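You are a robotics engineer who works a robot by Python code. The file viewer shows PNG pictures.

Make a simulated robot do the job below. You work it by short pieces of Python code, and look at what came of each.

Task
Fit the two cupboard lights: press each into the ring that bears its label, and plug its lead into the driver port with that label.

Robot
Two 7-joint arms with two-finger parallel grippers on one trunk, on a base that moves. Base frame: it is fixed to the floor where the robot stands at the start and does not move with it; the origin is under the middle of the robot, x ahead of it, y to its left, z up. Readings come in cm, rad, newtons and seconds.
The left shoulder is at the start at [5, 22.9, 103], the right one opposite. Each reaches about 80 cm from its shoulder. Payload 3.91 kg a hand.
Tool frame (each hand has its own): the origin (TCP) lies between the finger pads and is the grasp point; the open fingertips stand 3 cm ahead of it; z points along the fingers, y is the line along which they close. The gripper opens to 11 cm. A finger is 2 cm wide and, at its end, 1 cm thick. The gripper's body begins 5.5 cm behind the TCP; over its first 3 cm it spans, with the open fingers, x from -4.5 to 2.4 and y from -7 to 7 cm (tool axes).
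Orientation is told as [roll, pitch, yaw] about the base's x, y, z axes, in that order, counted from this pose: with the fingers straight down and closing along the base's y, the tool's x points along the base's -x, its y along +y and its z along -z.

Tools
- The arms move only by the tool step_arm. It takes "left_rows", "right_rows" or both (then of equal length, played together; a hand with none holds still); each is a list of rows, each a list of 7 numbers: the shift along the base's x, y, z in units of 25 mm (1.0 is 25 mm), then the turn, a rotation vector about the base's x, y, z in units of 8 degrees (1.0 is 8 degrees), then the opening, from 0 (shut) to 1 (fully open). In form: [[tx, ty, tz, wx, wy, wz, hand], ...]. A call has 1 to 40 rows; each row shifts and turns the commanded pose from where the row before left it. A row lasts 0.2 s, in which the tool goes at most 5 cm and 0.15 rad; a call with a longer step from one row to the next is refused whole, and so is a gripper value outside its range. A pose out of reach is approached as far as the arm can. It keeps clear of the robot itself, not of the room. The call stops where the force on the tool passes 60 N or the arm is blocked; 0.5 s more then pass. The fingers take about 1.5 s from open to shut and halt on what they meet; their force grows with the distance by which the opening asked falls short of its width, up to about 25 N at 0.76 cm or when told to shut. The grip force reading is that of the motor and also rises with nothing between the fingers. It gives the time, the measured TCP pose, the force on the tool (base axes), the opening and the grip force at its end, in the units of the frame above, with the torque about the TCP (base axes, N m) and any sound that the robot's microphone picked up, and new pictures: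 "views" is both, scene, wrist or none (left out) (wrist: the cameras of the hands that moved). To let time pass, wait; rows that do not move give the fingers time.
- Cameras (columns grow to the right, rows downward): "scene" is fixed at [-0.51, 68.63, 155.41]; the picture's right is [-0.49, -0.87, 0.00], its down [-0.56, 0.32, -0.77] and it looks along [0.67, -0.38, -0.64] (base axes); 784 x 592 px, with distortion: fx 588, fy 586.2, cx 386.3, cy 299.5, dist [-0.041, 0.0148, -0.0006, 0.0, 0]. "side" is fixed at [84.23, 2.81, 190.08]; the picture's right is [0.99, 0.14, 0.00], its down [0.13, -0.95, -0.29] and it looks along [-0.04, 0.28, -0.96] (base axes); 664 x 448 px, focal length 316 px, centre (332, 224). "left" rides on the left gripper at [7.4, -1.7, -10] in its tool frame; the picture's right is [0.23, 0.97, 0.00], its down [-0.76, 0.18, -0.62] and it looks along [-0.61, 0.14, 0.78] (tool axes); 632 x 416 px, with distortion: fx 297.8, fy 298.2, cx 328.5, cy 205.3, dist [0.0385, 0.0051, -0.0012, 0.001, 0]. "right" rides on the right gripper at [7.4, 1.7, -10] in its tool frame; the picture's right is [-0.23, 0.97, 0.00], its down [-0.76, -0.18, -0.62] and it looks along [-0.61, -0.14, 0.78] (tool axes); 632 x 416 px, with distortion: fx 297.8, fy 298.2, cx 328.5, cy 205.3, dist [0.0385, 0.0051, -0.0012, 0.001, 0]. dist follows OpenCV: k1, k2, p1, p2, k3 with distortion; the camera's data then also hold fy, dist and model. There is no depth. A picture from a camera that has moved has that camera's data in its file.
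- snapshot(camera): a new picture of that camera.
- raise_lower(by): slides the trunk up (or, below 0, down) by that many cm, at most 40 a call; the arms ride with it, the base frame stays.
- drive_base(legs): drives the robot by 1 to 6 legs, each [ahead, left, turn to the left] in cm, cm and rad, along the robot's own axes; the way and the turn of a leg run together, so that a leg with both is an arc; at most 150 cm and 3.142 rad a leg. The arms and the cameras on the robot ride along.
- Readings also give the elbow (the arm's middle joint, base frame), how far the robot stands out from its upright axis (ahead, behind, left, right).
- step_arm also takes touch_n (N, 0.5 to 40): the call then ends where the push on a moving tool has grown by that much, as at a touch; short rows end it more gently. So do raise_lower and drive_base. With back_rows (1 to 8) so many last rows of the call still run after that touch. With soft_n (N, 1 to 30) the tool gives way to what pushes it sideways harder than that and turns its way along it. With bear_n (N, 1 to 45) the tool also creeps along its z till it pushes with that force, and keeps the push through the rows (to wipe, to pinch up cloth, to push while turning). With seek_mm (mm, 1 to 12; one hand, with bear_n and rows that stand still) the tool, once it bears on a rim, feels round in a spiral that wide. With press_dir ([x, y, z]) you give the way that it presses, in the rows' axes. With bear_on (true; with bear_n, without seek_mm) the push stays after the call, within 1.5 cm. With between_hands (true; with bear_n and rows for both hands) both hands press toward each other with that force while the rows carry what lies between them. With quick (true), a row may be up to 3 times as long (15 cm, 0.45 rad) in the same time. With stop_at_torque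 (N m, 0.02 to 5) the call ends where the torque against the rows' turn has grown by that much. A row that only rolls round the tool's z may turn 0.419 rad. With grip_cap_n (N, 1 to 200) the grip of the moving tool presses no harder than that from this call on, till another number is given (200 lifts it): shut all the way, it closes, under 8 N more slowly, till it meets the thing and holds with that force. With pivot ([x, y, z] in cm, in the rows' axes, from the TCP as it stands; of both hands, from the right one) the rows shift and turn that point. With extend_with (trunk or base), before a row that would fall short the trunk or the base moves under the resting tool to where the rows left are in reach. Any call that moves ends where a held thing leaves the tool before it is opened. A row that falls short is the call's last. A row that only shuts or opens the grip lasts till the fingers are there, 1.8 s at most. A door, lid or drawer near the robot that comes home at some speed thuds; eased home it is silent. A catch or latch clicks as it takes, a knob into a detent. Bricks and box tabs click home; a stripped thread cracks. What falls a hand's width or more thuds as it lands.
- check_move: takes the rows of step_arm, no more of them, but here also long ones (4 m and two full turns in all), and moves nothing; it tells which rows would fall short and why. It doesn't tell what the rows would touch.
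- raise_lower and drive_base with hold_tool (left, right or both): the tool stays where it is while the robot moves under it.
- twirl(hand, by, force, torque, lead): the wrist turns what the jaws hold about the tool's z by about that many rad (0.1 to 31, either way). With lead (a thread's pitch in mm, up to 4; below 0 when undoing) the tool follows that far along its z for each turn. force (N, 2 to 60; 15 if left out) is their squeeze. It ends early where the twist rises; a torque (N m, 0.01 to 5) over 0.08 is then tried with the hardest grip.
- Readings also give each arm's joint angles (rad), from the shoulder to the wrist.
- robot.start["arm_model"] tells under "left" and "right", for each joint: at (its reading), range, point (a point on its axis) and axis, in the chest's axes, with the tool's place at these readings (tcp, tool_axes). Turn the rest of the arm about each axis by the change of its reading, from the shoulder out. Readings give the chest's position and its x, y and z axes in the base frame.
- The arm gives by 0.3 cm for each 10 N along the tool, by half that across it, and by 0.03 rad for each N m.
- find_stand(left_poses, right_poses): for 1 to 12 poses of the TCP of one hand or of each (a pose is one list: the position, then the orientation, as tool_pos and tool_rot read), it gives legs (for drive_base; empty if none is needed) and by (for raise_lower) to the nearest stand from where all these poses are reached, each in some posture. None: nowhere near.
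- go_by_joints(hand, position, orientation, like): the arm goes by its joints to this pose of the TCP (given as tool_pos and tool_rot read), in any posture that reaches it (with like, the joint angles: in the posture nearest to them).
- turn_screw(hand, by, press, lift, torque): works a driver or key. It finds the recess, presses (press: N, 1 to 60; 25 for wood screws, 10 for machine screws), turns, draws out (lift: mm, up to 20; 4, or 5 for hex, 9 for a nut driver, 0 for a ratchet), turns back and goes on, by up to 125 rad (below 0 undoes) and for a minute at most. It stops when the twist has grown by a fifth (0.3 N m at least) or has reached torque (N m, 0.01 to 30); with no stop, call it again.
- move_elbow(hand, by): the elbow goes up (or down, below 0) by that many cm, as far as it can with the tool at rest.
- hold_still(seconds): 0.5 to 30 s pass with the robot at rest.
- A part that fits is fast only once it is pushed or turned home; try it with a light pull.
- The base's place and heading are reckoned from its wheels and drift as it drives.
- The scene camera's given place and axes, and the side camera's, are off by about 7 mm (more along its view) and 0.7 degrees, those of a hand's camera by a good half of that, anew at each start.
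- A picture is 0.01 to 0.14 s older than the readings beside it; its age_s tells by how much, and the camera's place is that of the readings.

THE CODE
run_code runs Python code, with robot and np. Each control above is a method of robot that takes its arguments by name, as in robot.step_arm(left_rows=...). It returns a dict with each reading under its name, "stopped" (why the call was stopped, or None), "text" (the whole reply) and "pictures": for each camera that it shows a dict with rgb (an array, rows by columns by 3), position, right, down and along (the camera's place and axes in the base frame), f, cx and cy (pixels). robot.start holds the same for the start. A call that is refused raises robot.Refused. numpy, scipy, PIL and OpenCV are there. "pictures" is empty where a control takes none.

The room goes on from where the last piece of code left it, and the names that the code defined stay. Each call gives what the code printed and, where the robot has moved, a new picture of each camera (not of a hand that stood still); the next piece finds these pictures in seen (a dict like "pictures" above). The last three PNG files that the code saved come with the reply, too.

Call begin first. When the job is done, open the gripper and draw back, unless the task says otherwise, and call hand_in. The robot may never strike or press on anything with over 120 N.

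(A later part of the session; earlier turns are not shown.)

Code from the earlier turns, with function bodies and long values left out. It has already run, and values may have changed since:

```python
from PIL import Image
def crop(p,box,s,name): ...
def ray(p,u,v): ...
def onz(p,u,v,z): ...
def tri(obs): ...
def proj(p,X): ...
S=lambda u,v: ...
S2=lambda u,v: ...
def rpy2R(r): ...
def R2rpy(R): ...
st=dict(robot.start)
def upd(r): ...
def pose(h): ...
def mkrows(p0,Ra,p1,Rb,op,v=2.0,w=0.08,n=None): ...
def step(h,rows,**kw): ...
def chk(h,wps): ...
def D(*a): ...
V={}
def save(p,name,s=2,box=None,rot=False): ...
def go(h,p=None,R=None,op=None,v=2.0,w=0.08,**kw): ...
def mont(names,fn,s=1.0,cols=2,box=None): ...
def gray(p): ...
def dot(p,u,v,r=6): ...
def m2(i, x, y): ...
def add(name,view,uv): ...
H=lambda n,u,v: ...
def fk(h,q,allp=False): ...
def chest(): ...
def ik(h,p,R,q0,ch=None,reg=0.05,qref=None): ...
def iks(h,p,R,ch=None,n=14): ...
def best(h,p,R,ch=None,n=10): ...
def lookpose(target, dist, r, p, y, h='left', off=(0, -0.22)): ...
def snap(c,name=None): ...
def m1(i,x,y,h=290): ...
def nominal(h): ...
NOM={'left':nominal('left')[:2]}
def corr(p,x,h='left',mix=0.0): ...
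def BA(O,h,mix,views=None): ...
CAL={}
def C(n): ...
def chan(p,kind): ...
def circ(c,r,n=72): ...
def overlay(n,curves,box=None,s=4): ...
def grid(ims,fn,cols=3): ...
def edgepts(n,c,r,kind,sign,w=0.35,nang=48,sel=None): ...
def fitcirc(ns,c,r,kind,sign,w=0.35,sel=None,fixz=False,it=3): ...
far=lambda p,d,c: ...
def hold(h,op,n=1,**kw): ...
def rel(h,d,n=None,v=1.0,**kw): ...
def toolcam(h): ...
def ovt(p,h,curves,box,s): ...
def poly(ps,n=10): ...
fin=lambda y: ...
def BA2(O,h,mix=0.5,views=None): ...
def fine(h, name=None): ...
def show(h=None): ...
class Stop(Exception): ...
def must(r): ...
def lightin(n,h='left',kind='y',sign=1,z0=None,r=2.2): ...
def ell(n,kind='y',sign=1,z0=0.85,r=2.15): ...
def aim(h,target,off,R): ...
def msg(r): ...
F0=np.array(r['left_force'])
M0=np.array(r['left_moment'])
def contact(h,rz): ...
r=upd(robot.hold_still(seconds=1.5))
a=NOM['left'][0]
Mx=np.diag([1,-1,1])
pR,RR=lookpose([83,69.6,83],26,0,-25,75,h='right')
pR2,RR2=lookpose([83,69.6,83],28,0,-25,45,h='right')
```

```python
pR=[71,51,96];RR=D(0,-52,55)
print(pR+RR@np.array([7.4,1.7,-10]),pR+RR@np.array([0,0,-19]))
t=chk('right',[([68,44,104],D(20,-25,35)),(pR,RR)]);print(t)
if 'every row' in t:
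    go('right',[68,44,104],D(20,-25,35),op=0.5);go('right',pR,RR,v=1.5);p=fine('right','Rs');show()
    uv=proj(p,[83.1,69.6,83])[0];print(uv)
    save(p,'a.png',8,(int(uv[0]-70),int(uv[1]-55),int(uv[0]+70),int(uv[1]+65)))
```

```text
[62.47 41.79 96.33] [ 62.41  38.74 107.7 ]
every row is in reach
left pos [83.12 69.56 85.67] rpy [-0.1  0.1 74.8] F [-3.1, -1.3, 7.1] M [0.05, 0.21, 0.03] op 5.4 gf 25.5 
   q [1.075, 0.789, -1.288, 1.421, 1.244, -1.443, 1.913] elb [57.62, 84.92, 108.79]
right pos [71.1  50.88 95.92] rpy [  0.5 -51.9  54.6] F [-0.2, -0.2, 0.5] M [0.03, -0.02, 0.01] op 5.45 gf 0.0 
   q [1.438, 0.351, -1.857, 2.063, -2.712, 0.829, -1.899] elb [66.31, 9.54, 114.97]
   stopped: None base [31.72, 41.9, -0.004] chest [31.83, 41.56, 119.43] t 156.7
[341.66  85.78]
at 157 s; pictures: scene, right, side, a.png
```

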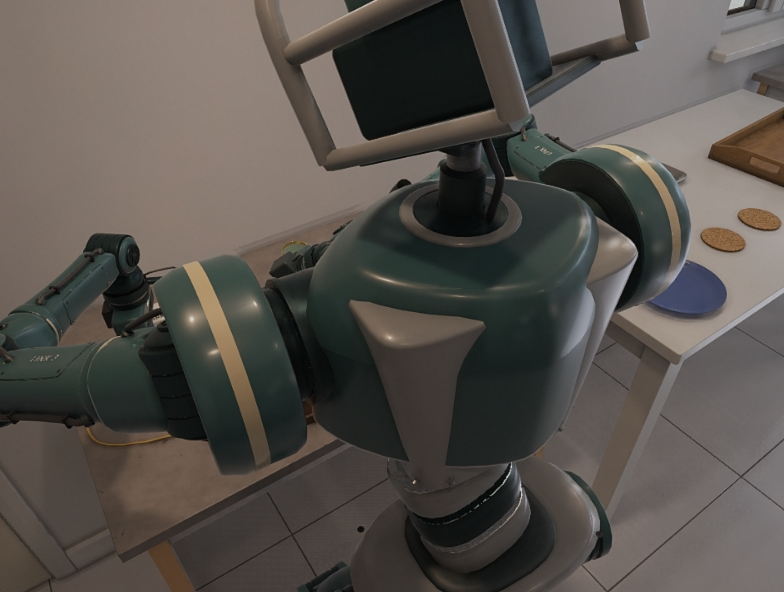

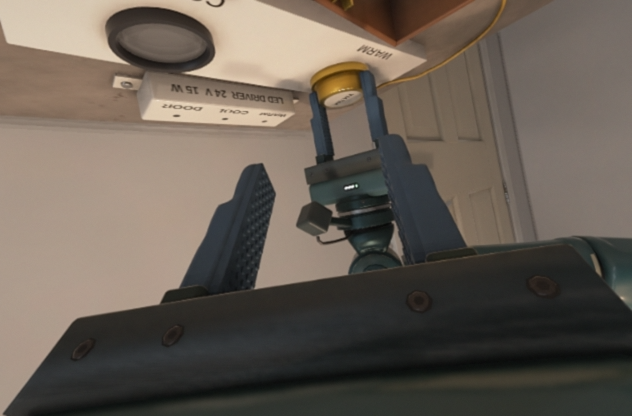

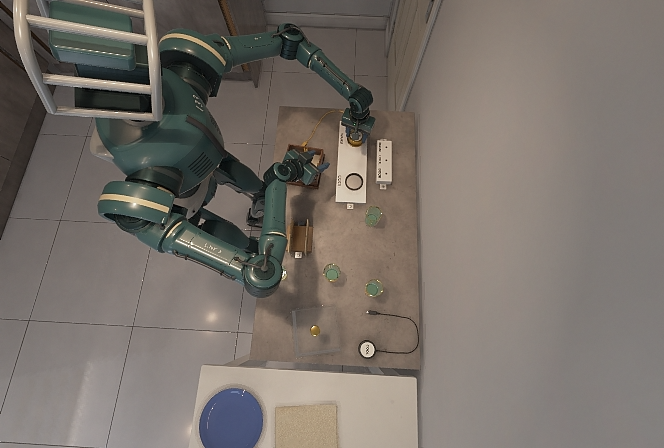

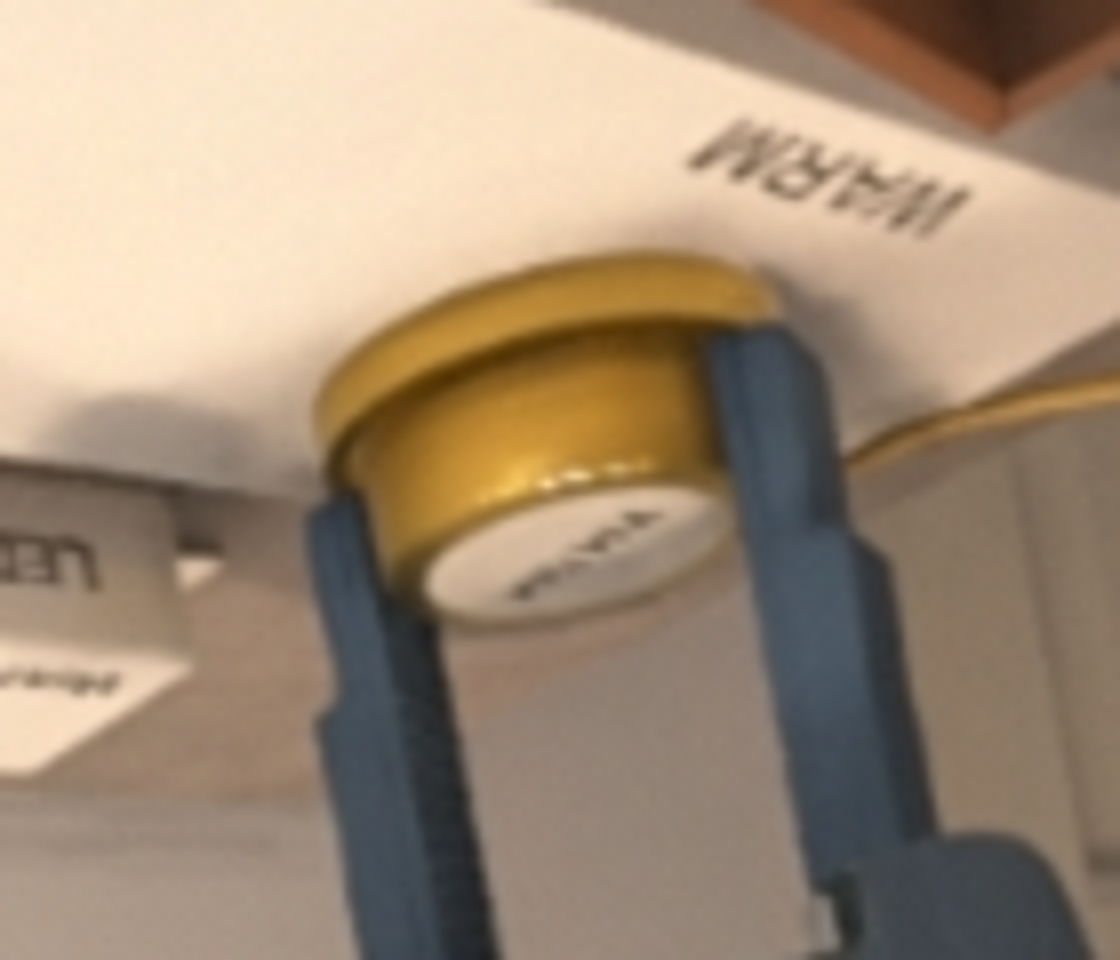

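```python
rel('left',[-0.12,-0.08,0.05]);r=upd(robot.hold_still(seconds=1));show('left')
r=hold('left',0.62,1);msg(r);r=hold('left',0.62,3);msg(r);show('left')
rel('left',[0,0,3.5],v=0.7);fine('left','Lg');snap('right','Rt')
go('left',[81,68,91],D(0,0,20));fine('left','Lh')
lw=fitcirc(['Lg','Lh'],[83.15,69.6,84.5],2.2,'y',1,w=0.45)
def up(p,c,hw=60,s=6):
    uv=proj(p,c)[0];box=(int(uv[0]-hw),int(uv[1]-hw),int(uv[0]+hw),int(uv[1]+hw))
    return np.array(Image.fromarray(np.asarray(p['rgb']).astype(np.uint8)).crop(box).resize((600,600),Image.BICUBIC).rotate(180))
grid([up(V['Rt'],[83.1,69.6,83],45),up(V['Lg'],[83.1,69.6,83],80),up(V['Lh'],[83.1,69.6,83],80)],'a.png')
```

```text
left pos [83.12 69.56 85.67] rpy [-0.1  0.  74.8] F [-0.9, 0.2, 7.6] M [0.07, 0.24, 0.01] op 5.4 gf 25.2 
   q [1.075, 0.789, -1.288, 1.422, 1.244, -1.445, 1.915] elb [57.62, 84.92, 108.79]
   stopped: None base [31.72, 41.9, -0.004] chest [31.84, 41.57, 119.43] t 158.1
[]
[]
left pos [83.17 69.58 85.67] rpy [ 0.   0.1 74.9] F [-0.4, -0.3, -0.8] M [0.03, 0.0, -0.03] op 6.78 gf 0.1 
   q [1.077, 0.789, -1.286, 1.422, 1.244, -1.447, 1.915] elb [57.62, 84.92, 108.79]
   stopped: None base [31.72, 41.9, -0.004] chest [31.75, 41.65, 119.59] t 160.0
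circle [83.11 69.59 84.54  2.21] n 96 med 0.022
at 165 s; pictures: scene, left, side, a.png
```

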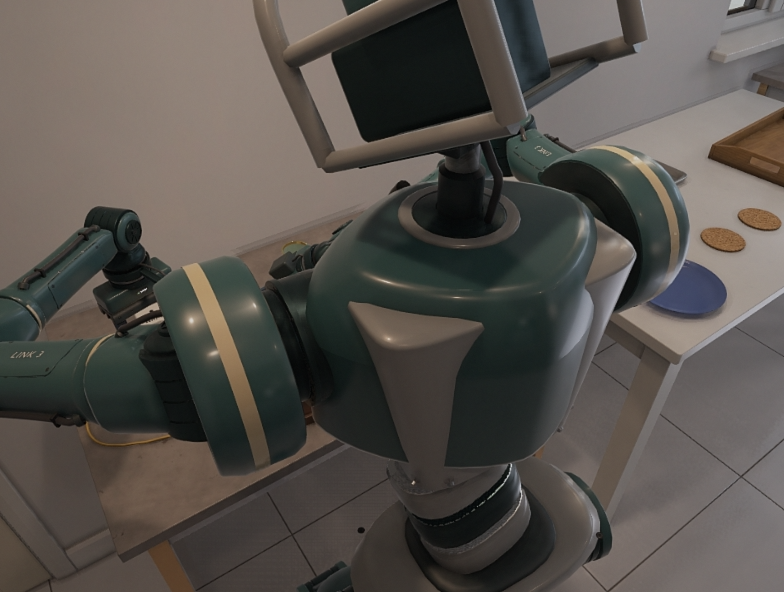

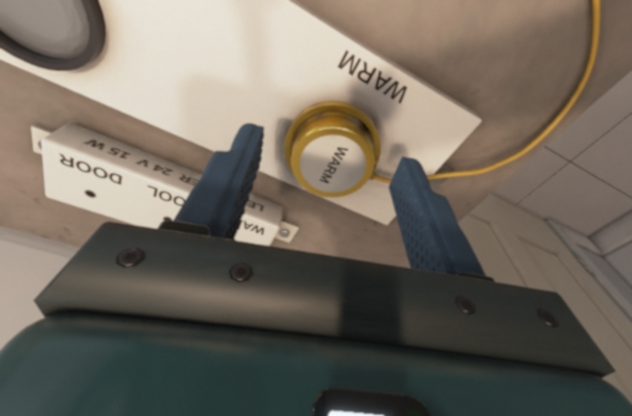

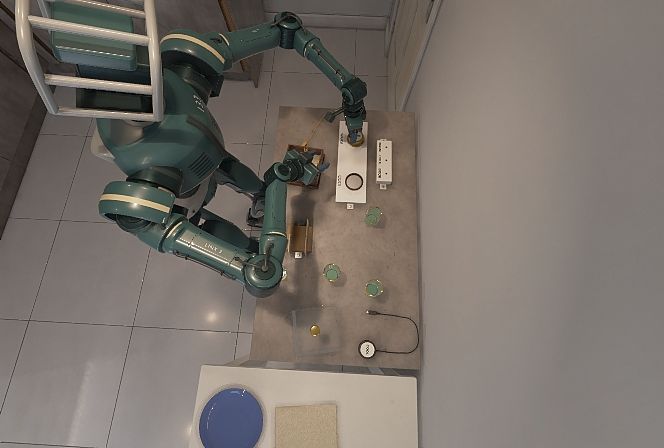

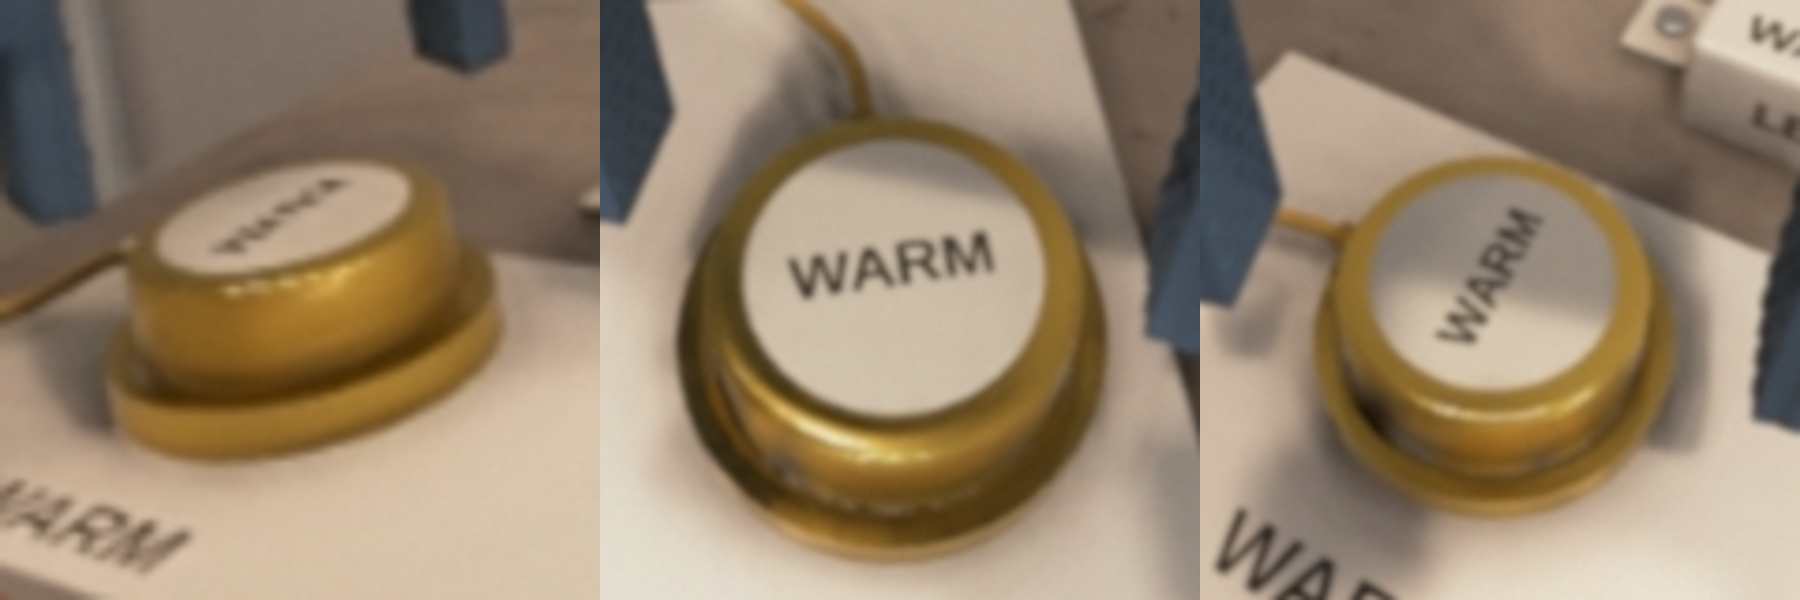

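```python
go('left',[83.12,69.6,89.5],D(0,0,20),op=0);hold('left',0,1);fine('left')
go('left',[83.12,69.6,87.7],D(0,0,20),v=0.5)
r=rel('left',[0,0,-1.2],n=14,touch_n=3);msg(r);show('left')
for f in(8,16,24):
    r=hold('left',0,8,bear_n=f,bear_on=True);msg(r);print(f,st['left_tool_pos'],st['left_force'],st['left_moment'],[k for k in r if 'sound' in k])
    if 'click' in r['text']: break
snap('right','Ru')
grid([up(V['Rt'],[83.1,69.6,83],45),up(V['Ru'],[83.1,69.6,83],45)],'a.png',2)
```

```text
STOP stopped in row 9 (left hand): the force on the tool changed by as much as was asked; the commanded pose now lies on the row's line, as far along as the tool got
['heard: snap', "stopped in row 9 (left hand): the force on the tool changed by as much as was asked; the commanded pose now lies on the row's line, as far along as the tool got"]
left pos [83.16 69.62 87.21] rpy [ 0.   0.  19.8] F [-0.2, 0.4, 0.3] M [0.02, 0.01, -0.01] op 0.0 gf 19.8 
   q [1.121, 0.805, -1.326, 1.442, 1.276, -1.449, 0.965] elb [57.85, 85.31, 110.42]
   stopped: stopped in row 9 (left hand): the force on the tool changed by as much as was asked; the commanded pose now lies on the row's line, as far along as the tool got base [31.72, 41.9, -0.004] chest [31.9, 41.58, 120.03] t 170.4
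[]
8 [83.17, 69.63, 87.21] [-0.4, -0.8, 8.2] [-0.03, 0.08, 0.02] []
[]
16 [83.17, 69.62, 87.21] [-3.1, -1.7, 15.8] [-0.05, 0.19, -0.03] []
[]
24 [83.17, 69.62, 87.2] [-5.1, 1.0, 23.7] [-0.07, 0.25, -0.01] []
at 176 s; pictures: scene, left, side, a.png
```

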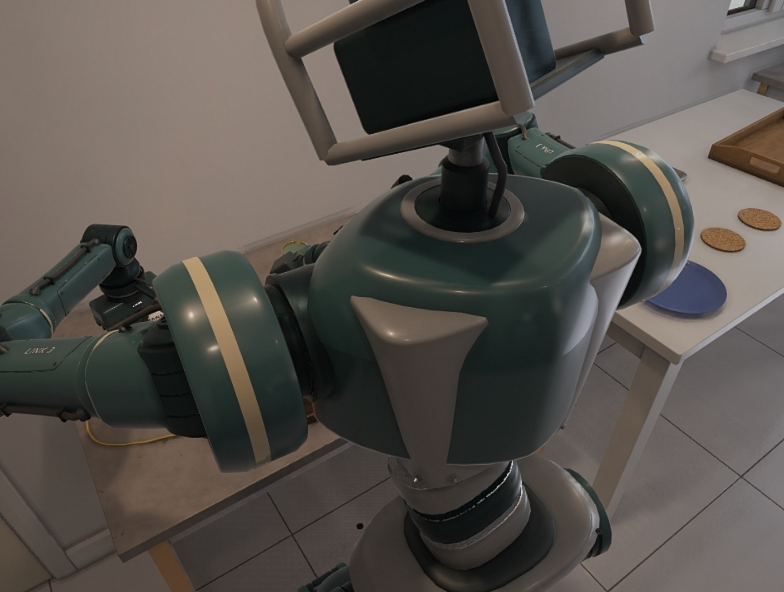

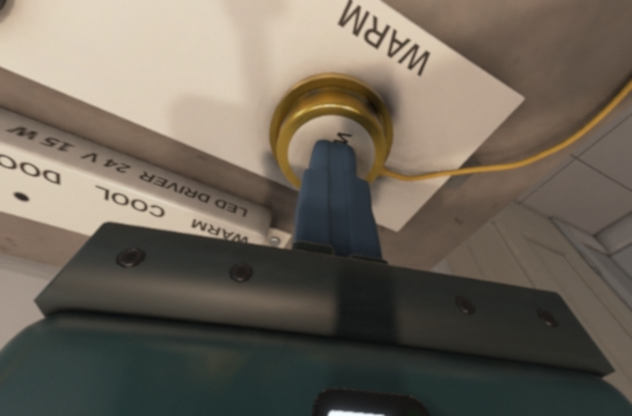

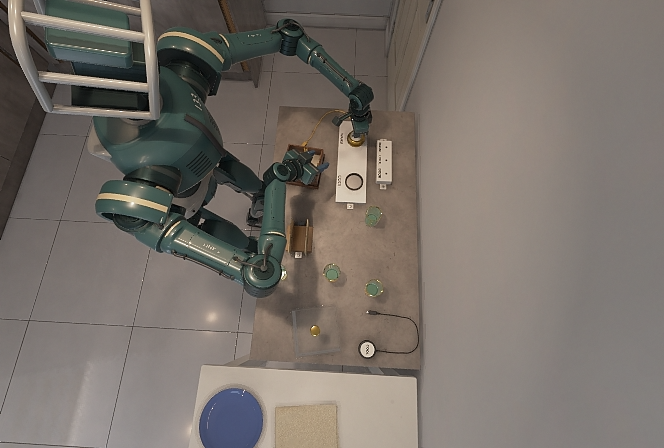

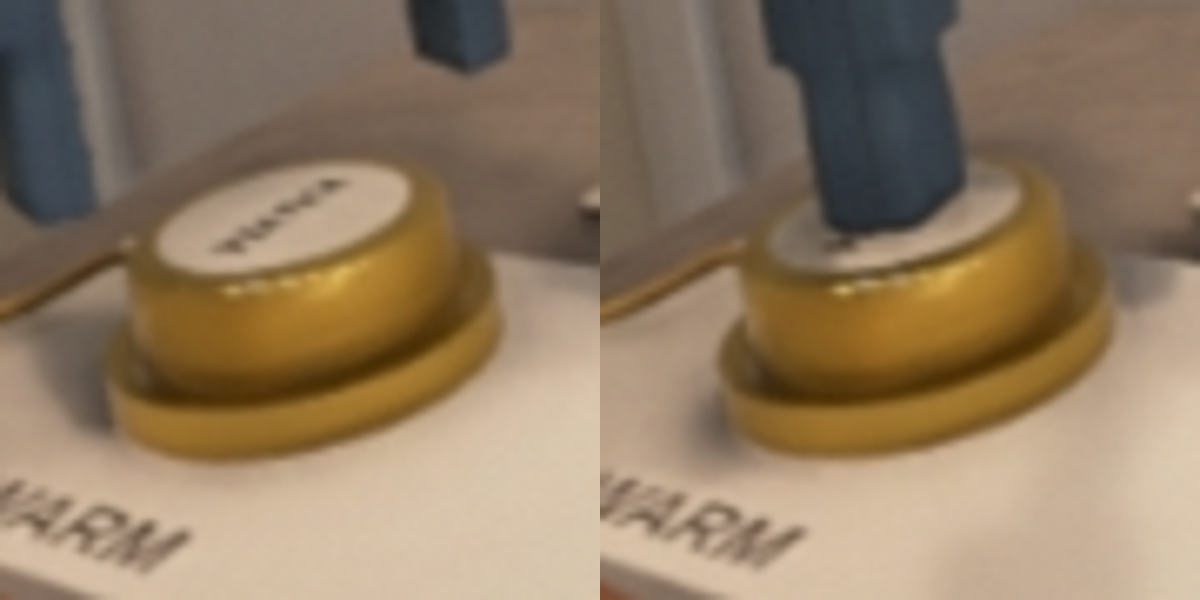

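```python
rel('left',[0,0,4],v=1)
go('right',[68,40,106],D(10,-25,30));go('right',[66,22,112],D(0,0,0))
def touchz(h,xy,z0,dz,R):
    go(h,[xy[0],xy[1],z0+3],R);fine(h);go(h,[xy[0],xy[1],z0],R,v=0.8)
    r=rel(h,[0,0,-dz],n=int(dz/0.08),touch_n=3);msg(r);p=fine(h);z=pose(h)[0];rel(h,[0,0,3]);return z,p
R=D(0,0,10)
go('left',[84,62,91],R)
z,_=touchz('left',[84,60.5],85.6,2,R);print('panel',z,z[2]-2.62)
go('left',[83,53,92],R);fine('left','Lk')
gr=lambda p,d,c:np.dot(d[:2],(c-p['position'])[:2])>-0.5
rc=fitcirc(['Lk','L5','L7','LC3'],[84.8,51.7,82.5],3.35,'g',1,0.4,sel=gr)
z,p=touchz('left',rc[:2],86,2.4,R);print('floor',z,z[2]-2.62);V['Lk2']=p
z,p=touchz('left',rc[:2]+[0,3.1],86.4,2.4,R);print('rim',z,z[2]-2.62)
grid([overlay(n,[circ(rc[:3],rc[3])]) for n in['Lk','Lk2','L7']],'a.png')
```

```text
SHORT right 0.44 0.2 [ 65.89  22.25 111.65]
STOP stopped in row 13 (left hand): the force on the tool changed by as much as was asked; the commanded pose now lies on the row's line, as far along as the tool got
["stopped in row 13 (left hand): the force on the tool changed by as much as was asked; the commanded pose now lies on the row's line, as far along as the tool got"]
panel [84.14 60.54 84.86] 82.235
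circle [84.75 51.71 82.74  3.36] n 86 med 0.02
STOP stopped in row 15 (left hand): the force on the tool changed by as much as was asked; the commanded pose now lies on the row's line, as far along as the tool got
["stopped in row 15 (left hand): the force on the tool changed by as much as was asked; the commanded pose now lies on the row's line, as far along as the tool got"]
floor [84.71 51.91 84.92] 82.298
STOP stopped in row 14 (left hand): the force on the tool changed by as much as was asked; the commanded pose now lies on the row's line, as far along as the tool got
["stopped in row 14 (left hand): the force on the tool changed by as much as was asked; the commanded pose now lies on the row's line, as far along as the tool got"]
rim [84.79 54.85 85.59] 82.97
at 207 s; pictures: scene, right, left, side, a.png
```

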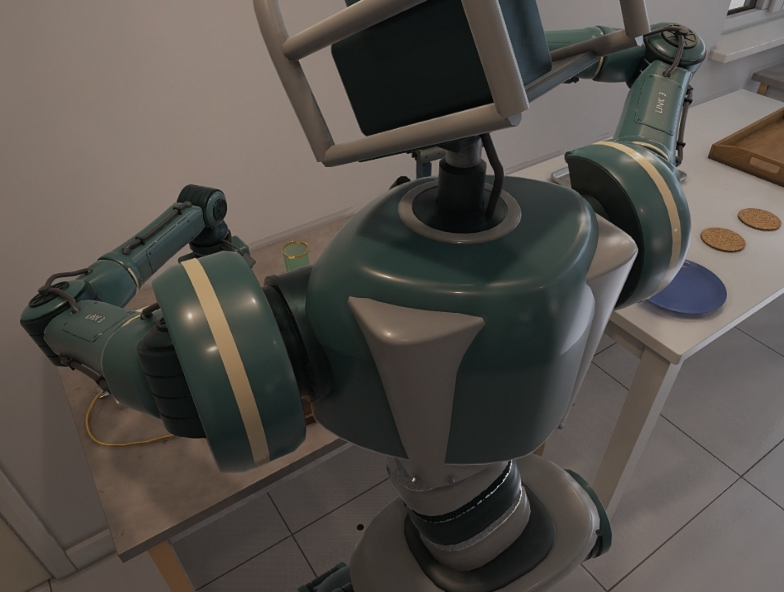

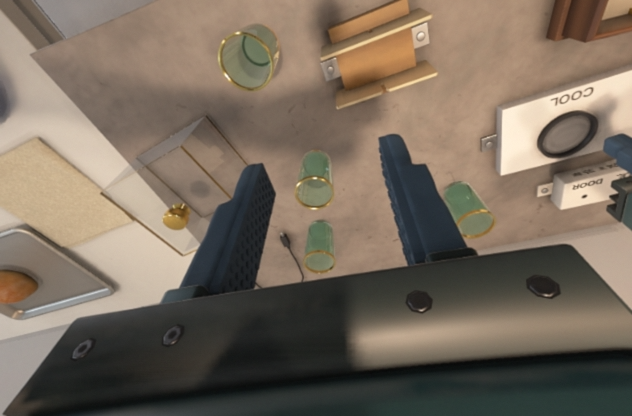

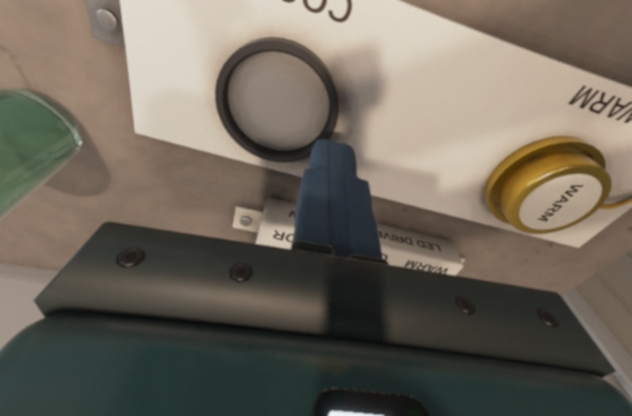

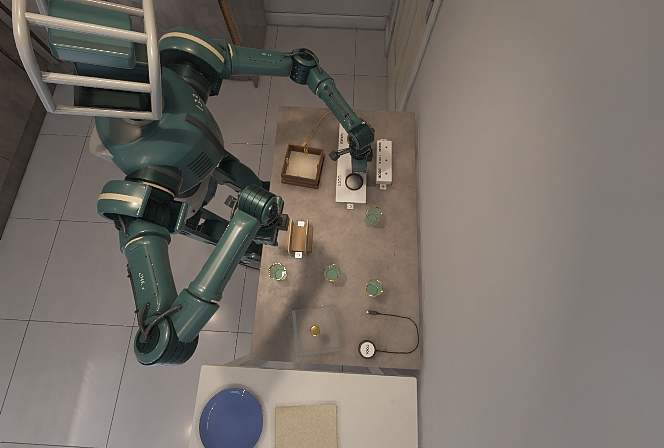

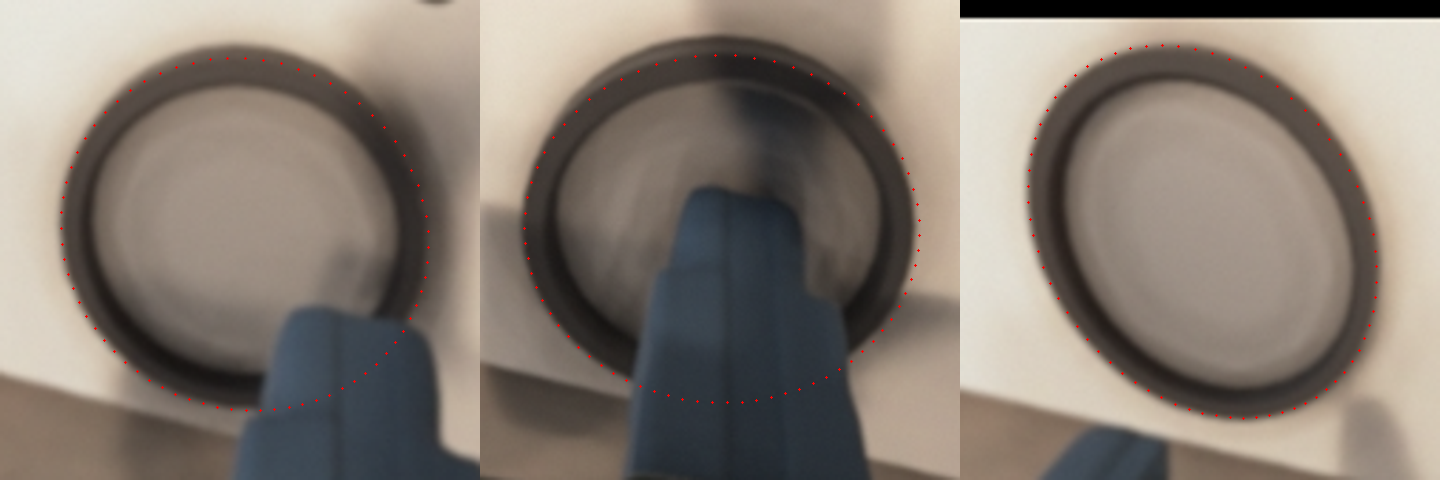

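```python
RC=np.array([84.75,51.72,82.97])
R=D(0,0,75)
go('left',[84,58,92],D(0,0,20));go('left',[83.12,69.6,91],R,op=0.66);hold('left',0.66,2);fine('left')
go('left',[83.12,69.6,85.9],R,v=0.6,touch_n=4);hold('left',0,1);hold('left',0,2)
r=upd(robot.hold_still(seconds=1));show('left')
for i in range(3):
    rel('left',[0,0,0.06]);r=upd(robot.hold_still(seconds=1));msg(r);print(st['left_tool_pos'],st['left_force'])
    if st['left_force'][2]<-2.5: break
r=hold('left',0.66,1);msg(r);hold('left',0.66,2);rel('left',[0,0,5]);fine('left','Lm');show('left')
go('left',[66,70,94],D(0,0,20),op=0.6);fine('left','Lp1')
go('left',[62,69,91],D(0,0,45));fine('left','Lp2');show('left')
mont(['Lp1','Lp2'],'a.png',1.5,2,(0,0,632,300))
```

```text
left pos [83.17 69.85 85.94] rpy [-0.2 -0.3 75. ] F [0.4, -0.5, 0.5] M [0.05, 0.04, -0.02] op 5.35 gf 25.3 
   q [0.993, 0.773, -1.159, 1.426, 1.169, -1.499, 1.897] elb [57.23, 84.76, 107.91]
   stopped: None base [31.72, 41.9, -0.004] chest [31.85, 41.52, 119.81] t 216.7
['heard: pop']
[83.16, 69.95, 86.03] [-0.8, -0.2, 0.7]
[]
[83.16, 69.95, 86.02] [0.8, 0.3, 0.6]
[]
[83.16, 69.95, 86.02] [0.2, -0.2, 0.6]
[]
left pos [83.22 69.76 90.99] rpy [-0.2 -0.2 75.1] F [-0.3, 0.4, 0.2] M [-0.03, 0.0, 0.03] op 7.3 gf 0.1 
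   q [1.086, 0.81, -1.152, 1.494, 1.236, -1.597, 1.927] elb [57.51, 85.58, 109.79]
   stopped: None base [31.72, 41.9, -0.004] chest [31.82, 41.56, 119.84] t 224.9
left pos [61.84 68.98 90.93] rpy [ 0.1  0.  44.5] F [1.2, 0.3, 0.7] M [0.0, 0.01, 0.02] op 6.6 gf 0.1 
   q [0.883, 1.299, -1.229, 2.353, 1.218, -1.468, 1.822] elb [45.52, 93.58, 113.79]
   stopped: None base [31.72, 41.9, -0.004] chest [31.82, 41.56, 119.8] t 230.5
at 231 s; pictures: scene, left, side, a.png
```

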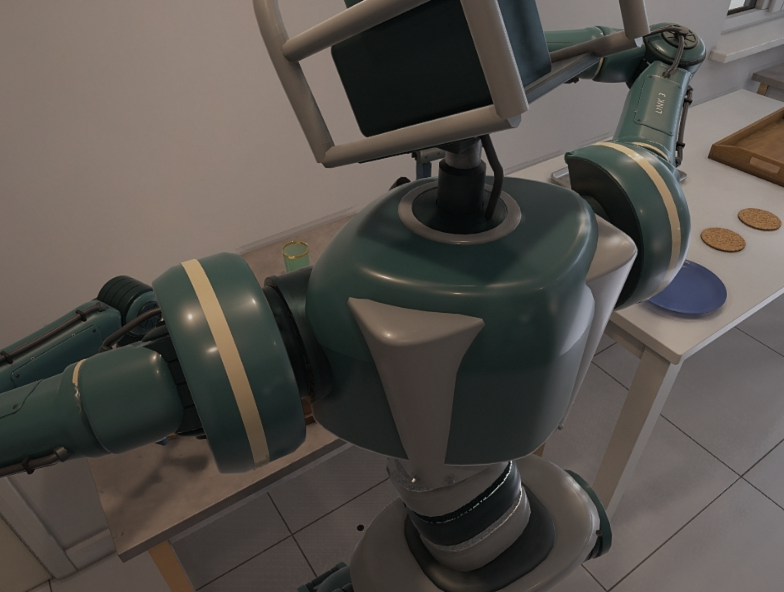

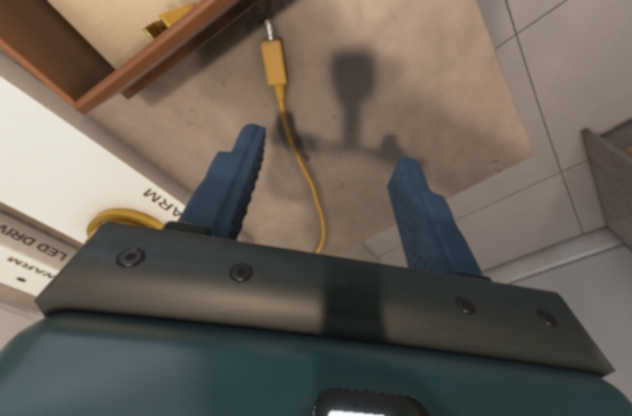

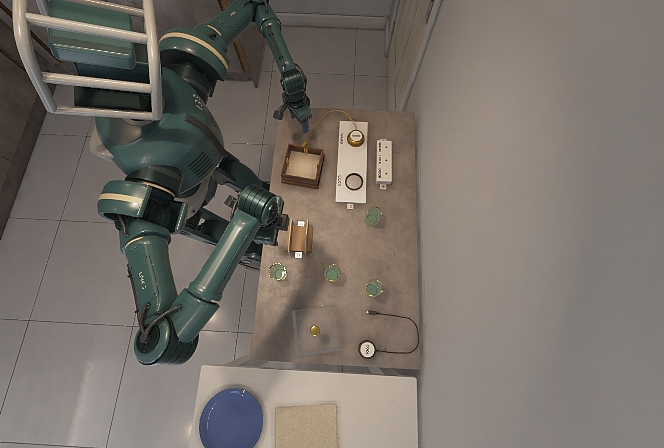

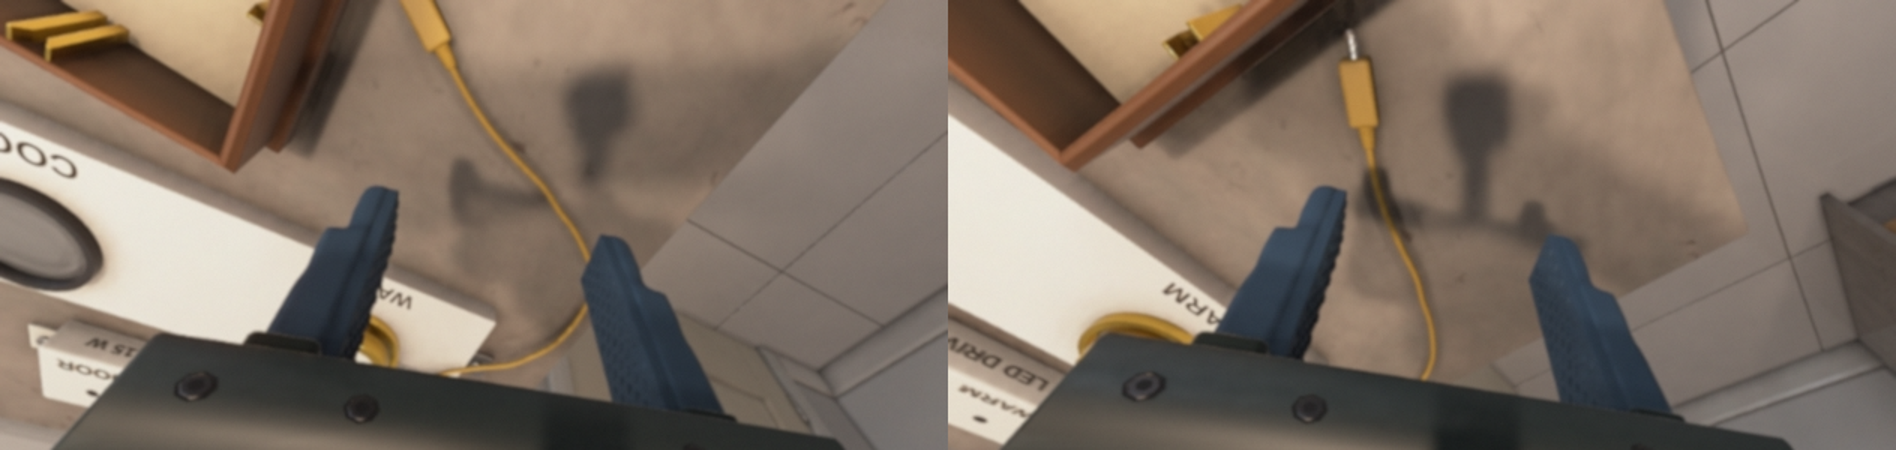

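```python
HEARD=[]
_upd=upd
def upd(r):
    for l in r['text'].split('\n'):
        if l.startswith('heard'): print('   >>',l,'t',r.get('clock'));HEARD.append((r.get('clock'),l))
    return _upd(r)
def presslight(h,xy,ztop,R,f=15):
    go(h,[xy[0],xy[1],ztop+3.5],R,op=0);hold(h,0,1);fine(h)
    go(h,[xy[0],xy[1],ztop+0.6],R,v=0.6)
    rel(h,[0,0,-1.2],n=14,touch_n=3);print('touch',st[h+'_tool_pos'])
    hold(h,0,8,bear_n=f);print('pressed',st[h+'_tool_pos'],st[h+'_force'],st[h+'_moment'])
    rel(h,[0,0,4])
go('left',[80,69.6,93],D(0,0,20));fine('left','Ln')
lw=fitcirc(['Lm','Ln'],[83.15,69.6,84.5],2.2,'y',1,w=0.45)
presslight('left',lw[:2],87.2,D(0,0,20))
```

```text
circle [83.11 69.57 84.4   2.25] n 96 med 0.003
   >> heard: snap t 239.2
STOP stopped in row 10 (left hand): the force on the tool changed by as much as was asked; the commanded pose now lies on the row's line, as far along as the tool got
touch [83.16, 69.67, 87.18]
pressed [83.16, 69.68, 87.18] [-3.1, 1.2, 14.9] [0.04, 0.22, -0.03]
at 242 s; pictures: scene, left, side
```

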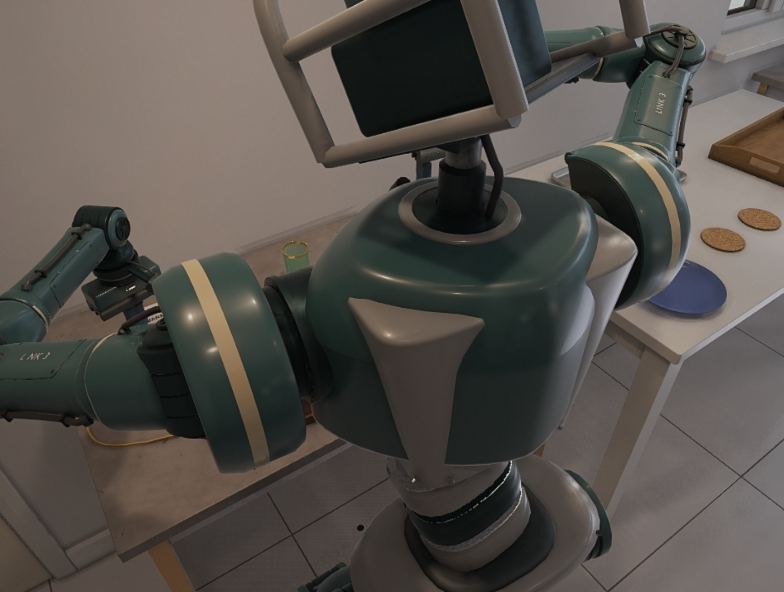

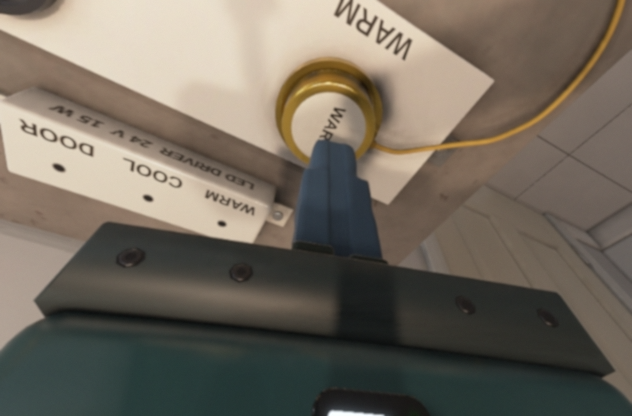

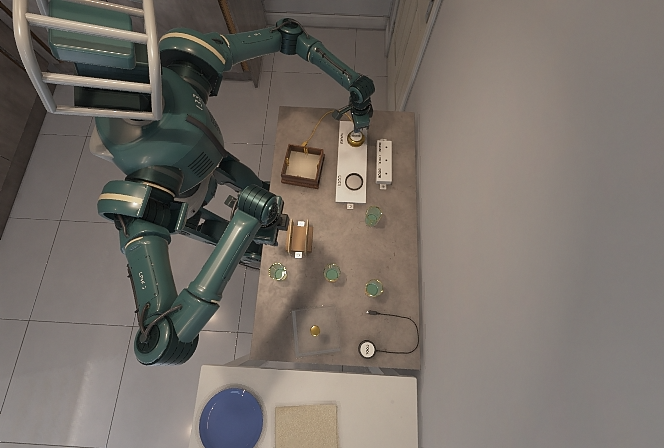

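```python
go('left',[70,69,93],D(0,0,45),op=0.45)
go('left',[62.5,65,90],D(0,0,55));fine('left','Lp3')
go('left',[60,67,89],D(0,0,10));fine('left','Lp4');show('left')
def zoom(n,c,hw=50,S=600,gam=1.0):
    p=C(n);uv=proj(p,c)[0];box=(int(uv[0]-hw),int(uv[1]-hw),int(uv[0]-hw)+2*hw,int(uv[1]-hw)+2*hw)
    ZB[n]=(box,S/(2*hw))
    im=np.array(Image.fromarray(np.asarray(p['rgb']).astype(np.uint8)).crop(box).resize((S,S),Image.BICUBIC))
    return (255*(im/255.)**gam).astype(np.uint8)
ZB={}
def Z(n,x,y):
    box,s=ZB[n];return (C(n),box[0]+(x%600+.5)/s-.5,box[1]+(y%600+.5)/s-.5)
c=onz(C('Lp2'),274,62,81.4);print(c)
grid([zoom(n,c,60,gam=.8) for n in['Lp2','Lp3','Lp4']],'a.png')
```

```text
left pos [59.91 66.95 89.28] rpy [-0.  -0.  10.3] F [0.3, -0.1, 0.5] M [0.0, 0.01, -0.01] op 4.96 gf 0.1 
   q [0.831, 1.255, -1.265, 2.405, 1.126, -1.464, 1.323] elb [45.76, 92.98, 111.76]
   stopped: None base [31.72, 41.9, -0.004] chest [31.92, 41.56, 119.59] t 248.7
[63.25 64.78 81.4 ]
at 249 s; pictures: scene, left, side, a.png
```

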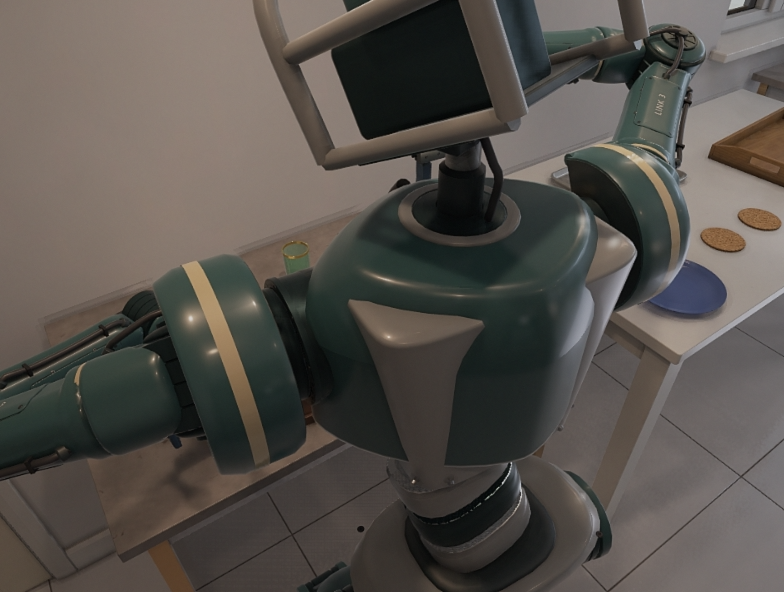

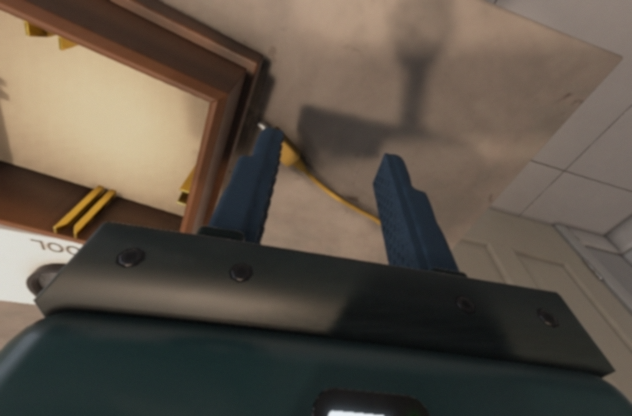

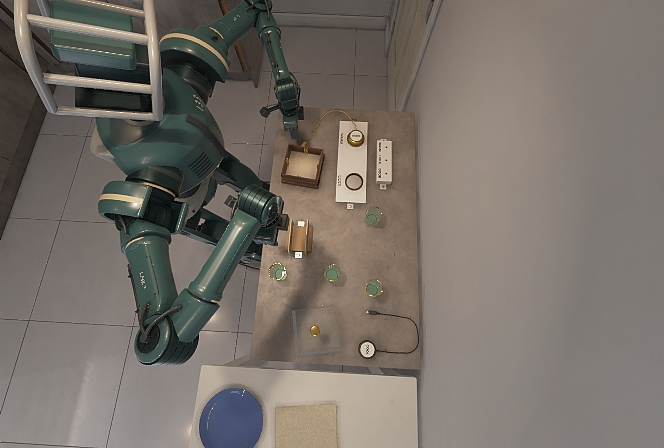

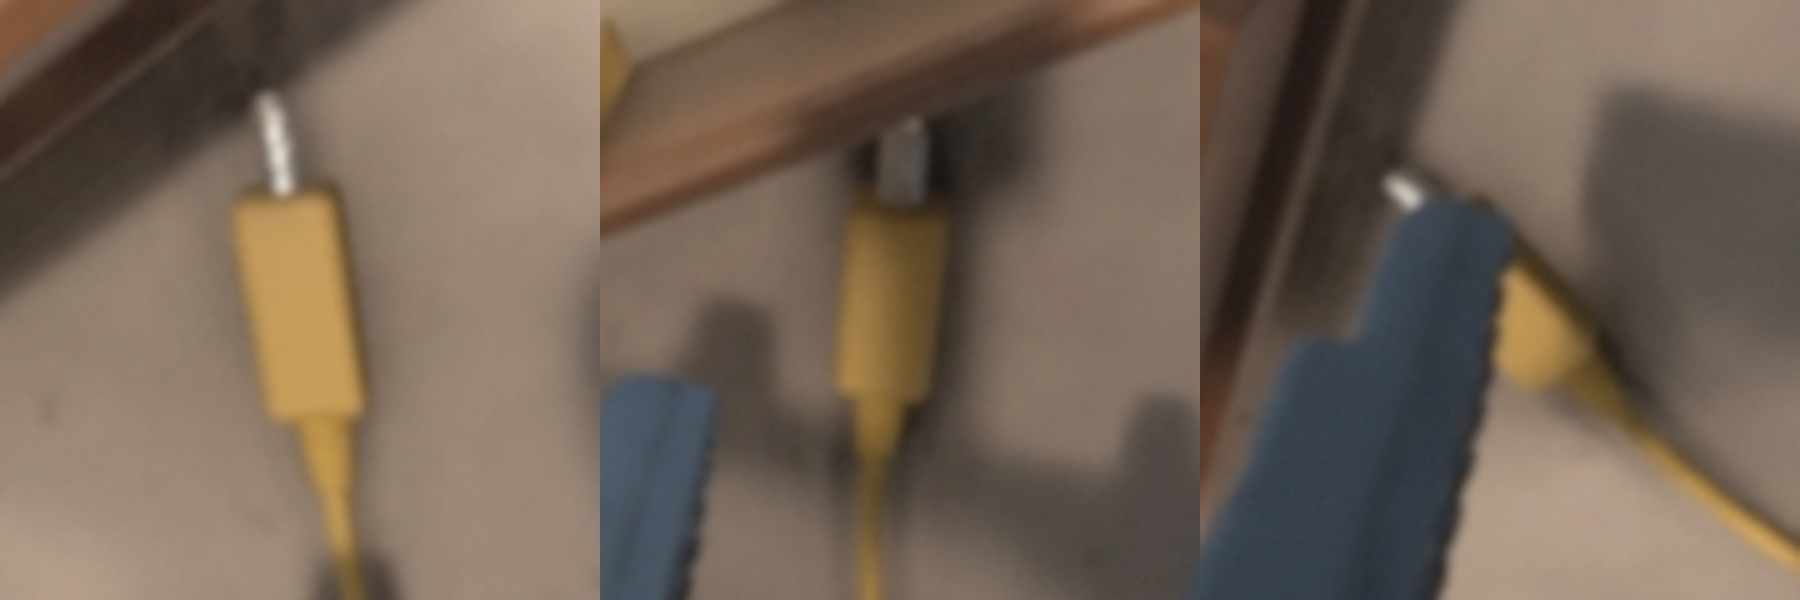

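```python
for nm,o in {'fl':[Z('Lp2',234,200),Z('Lp3',846,210)],'fr':[Z('Lp2',333,196),Z('Lp3',947,214)],'bl':[Z('Lp2',270,420),Z('Lp3',838,392)],'br':[Z('Lp2',364,414),Z('Lp3',930,399)],'rel':[Z('Lp2',338,492),Z('Lp3',875,455),Z('Lp4',1622,415)]}.items():
    print(nm,*tri(o),[onz(*a,81.5) for a in o[:2]])
def plugframe(c,ang):
    d=np.array([np.cos(np.radians(ang)),np.sin(np.radians(ang)),0]);return np.array(c,float),np.c_[d,np.cross([0,0,1],d),[0,0,1]]
PL,PW,PH,PIN=2.4,1.2,1.2,1.0
def plugcurves(c,F):
    b=lambda x,y,z:c+F@np.array([x*PL/2,y*PW/2,z*PH/2])
    top=poly([b(1,1,1),b(1,-1,1),b(-1,-1,1),b(-1,1,1),b(1,1,1)],8);bot=poly([b(1,1,-1),b(1,-1,-1),b(-1,-1,-1),b(-1,1,-1),b(1,1,-1)],8)
    t=np.arange(16)*np.pi/8
    pin=np.vstack([c+np.c_[np.full(16,x),.275*np.cos(t),.275*np.sin(t)]@F.T for x in(PL/2,PL/2+PIN)])
    return [top,bot,pin]
m=np.mean([onz(*a,81.5) for a in [Z('Lp2',234,200),Z('Lp2',333,196),Z('Lp2',270,420),Z('Lp2',364,414),Z('Lp3',846,210),Z('Lp3',947,214),Z('Lp3',838,392),Z('Lp3',930,399)]],0)
dv=np.mean([onz(*a,81.5) for a in [Z('Lp2',234,200),Z('Lp2',333,196),Z('Lp3',846,210),Z('Lp3',947,214)]],0)-m
ang=np.degrees(np.arctan2(dv[1],dv[0]));print(m,dv,ang)
c,F=plugframe([m[0],m[1],80.92],ang)
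grid([overlay(n,plugcurves(c,F)) for n in['Lp2','Lp3','Lp4']],'a.png')
print('plinth',onz(C('Lp4'),265,57,81.9),onz(C('Lp2'),128,96,81.9),'top',onz(C('Lp4'),228,100,86),onz(C('Lp2'),84,112,86))
```

```text
fl [63.46 63.53 80.76] [0.1, 0.1] [array([63.17, 63.46, 81.5 ]), array([63.42, 63.35, 81.5 ])]
fr [62.35 64.11 80.71] [0.02, 0.02] [array([62.16, 64.04, 81.5 ]), array([62.27, 63.87, 81.5 ])]
bl [64.6  65.68 81.02] [0.03, 0.03] [array([64.41, 65.59, 81.5 ]), array([64.52, 65.5 , 81.5 ])]
br [63.49 66.26 81.02] [0.01, 0.01] [array([63.34, 66.17, 81.5 ]), array([63.41, 66.06, 81.5 ])]
rel [64.58 66.94 80.77] [0.1, 0.07, 0.1] [array([64.24, 66.77, 81.5 ]), array([64.43, 66.54, 81.5 ])]
[63.34 64.75 81.5 ] [-0.58 -1.07  0.  ] -118.40691979785295
plinth [58.07 62.27 81.9 ] [72.27 61.44 81.9 ] top [59.32 61.56 86.  ] [71.88 61.02 86.  ]
at 249 s; pictures: a.png
```

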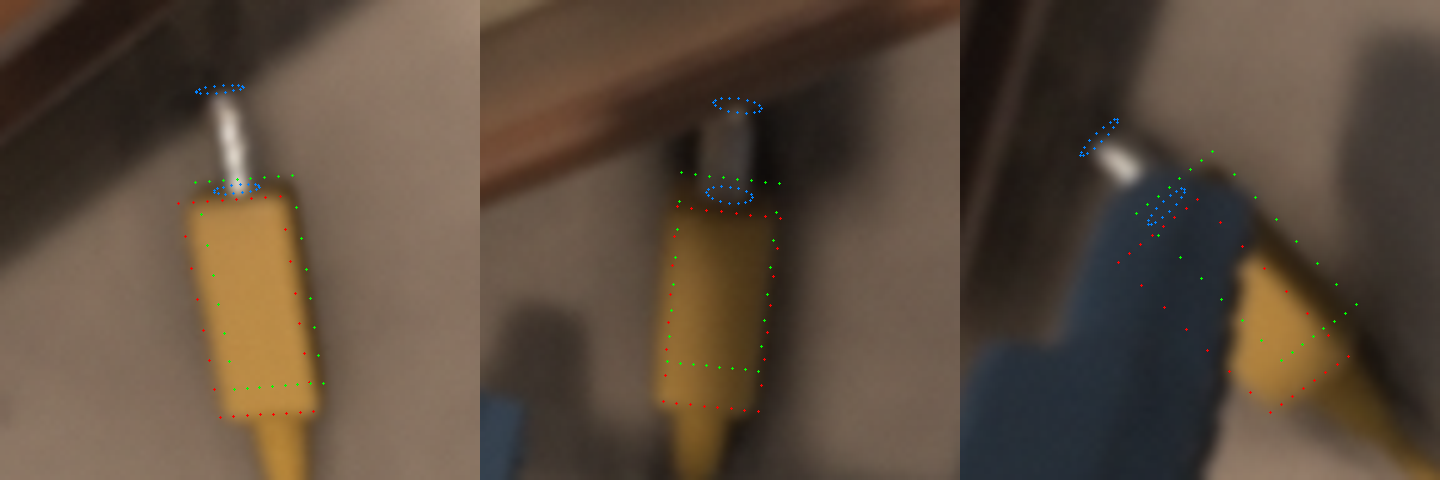

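```python
R=D(0,0,61.6)
go('left',[63.55,65.07,88.5],R,op=0.23);hold('left',0.23,2);fine('left')
go('left',[63.55,65.07,84.6],R,v=0.7,touch_n=4);fine('left','Lq1');show('left')
go('left',[63.55,65.07,83.1],R,v=0.25,touch_n=3);fine('left','Lq2');show('left')
hold('left',0,1);hold('left',0,2);fine('left','Lq3');show('left')
must(rel('left',[0.1,0.3,1],n=5));fine('left','Lq4');show('left')
mont(['Lq1','Lq2','Lq3','Lq4'],'a.png',3,2,(250,70,420,230))
```

```text
left pos [63.62 65.06 84.62] rpy [-0.2 -0.3 61.5] F [-0.1, 1.3, -0.1] M [0.0, 0.01, 0.02] op 2.52 gf 0.1 
   q [0.75, 1.08, -1.251, 2.211, 1.021, -1.456, 2.178] elb [48.86, 91.07, 108.38]
   stopped: None base [31.72, 41.9, -0.004] chest [31.92, 41.56, 119.63] t 254.9
left pos [63.46 65.11 82.99] rpy [ 0.   0.3 61.9] F [-0.4, 0.9, 0.0] M [0.05, 0.0, -0.02] op 2.52 gf 0.1 
   q [0.721, 1.07, -1.264, 2.18, 0.997, -1.424, 2.173] elb [48.47, 90.75, 107.48]
   stopped: None base [31.72, 41.9, -0.004] chest [31.92, 41.56, 119.63] t 257.3
left pos [63.57 65.14 83.07] rpy [ 0.1  0.3 61.9] F [0.0, 0.0, -1.7] M [0.0, 0.02, 0.0] op 1.19 gf 25.1 
   q [0.723, 1.068, -1.264, 2.178, 0.997, -1.424, 2.173] elb [48.54, 90.81, 107.59]
   stopped: None base [31.72, 41.9, -0.004] chest [31.92, 41.56, 119.63] t 259.1
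left pos [63.67 65.4  84.03] rpy [ 0.1  0.1 61.8] F [0.3, -0.9, 0.3] M [-0.04, 0.0, 0.01] op 1.19 gf 25.3 
   q [0.737, 1.082, -1.248, 2.192, 1.023, -1.44, 2.166] elb [48.48, 91.0, 108.04]
   stopped: None base [31.72, 41.9, -0.004] chest [31.92, 41.56, 119.63] t 260.9
at 261 s; pictures: scene, left, side, a.png
```

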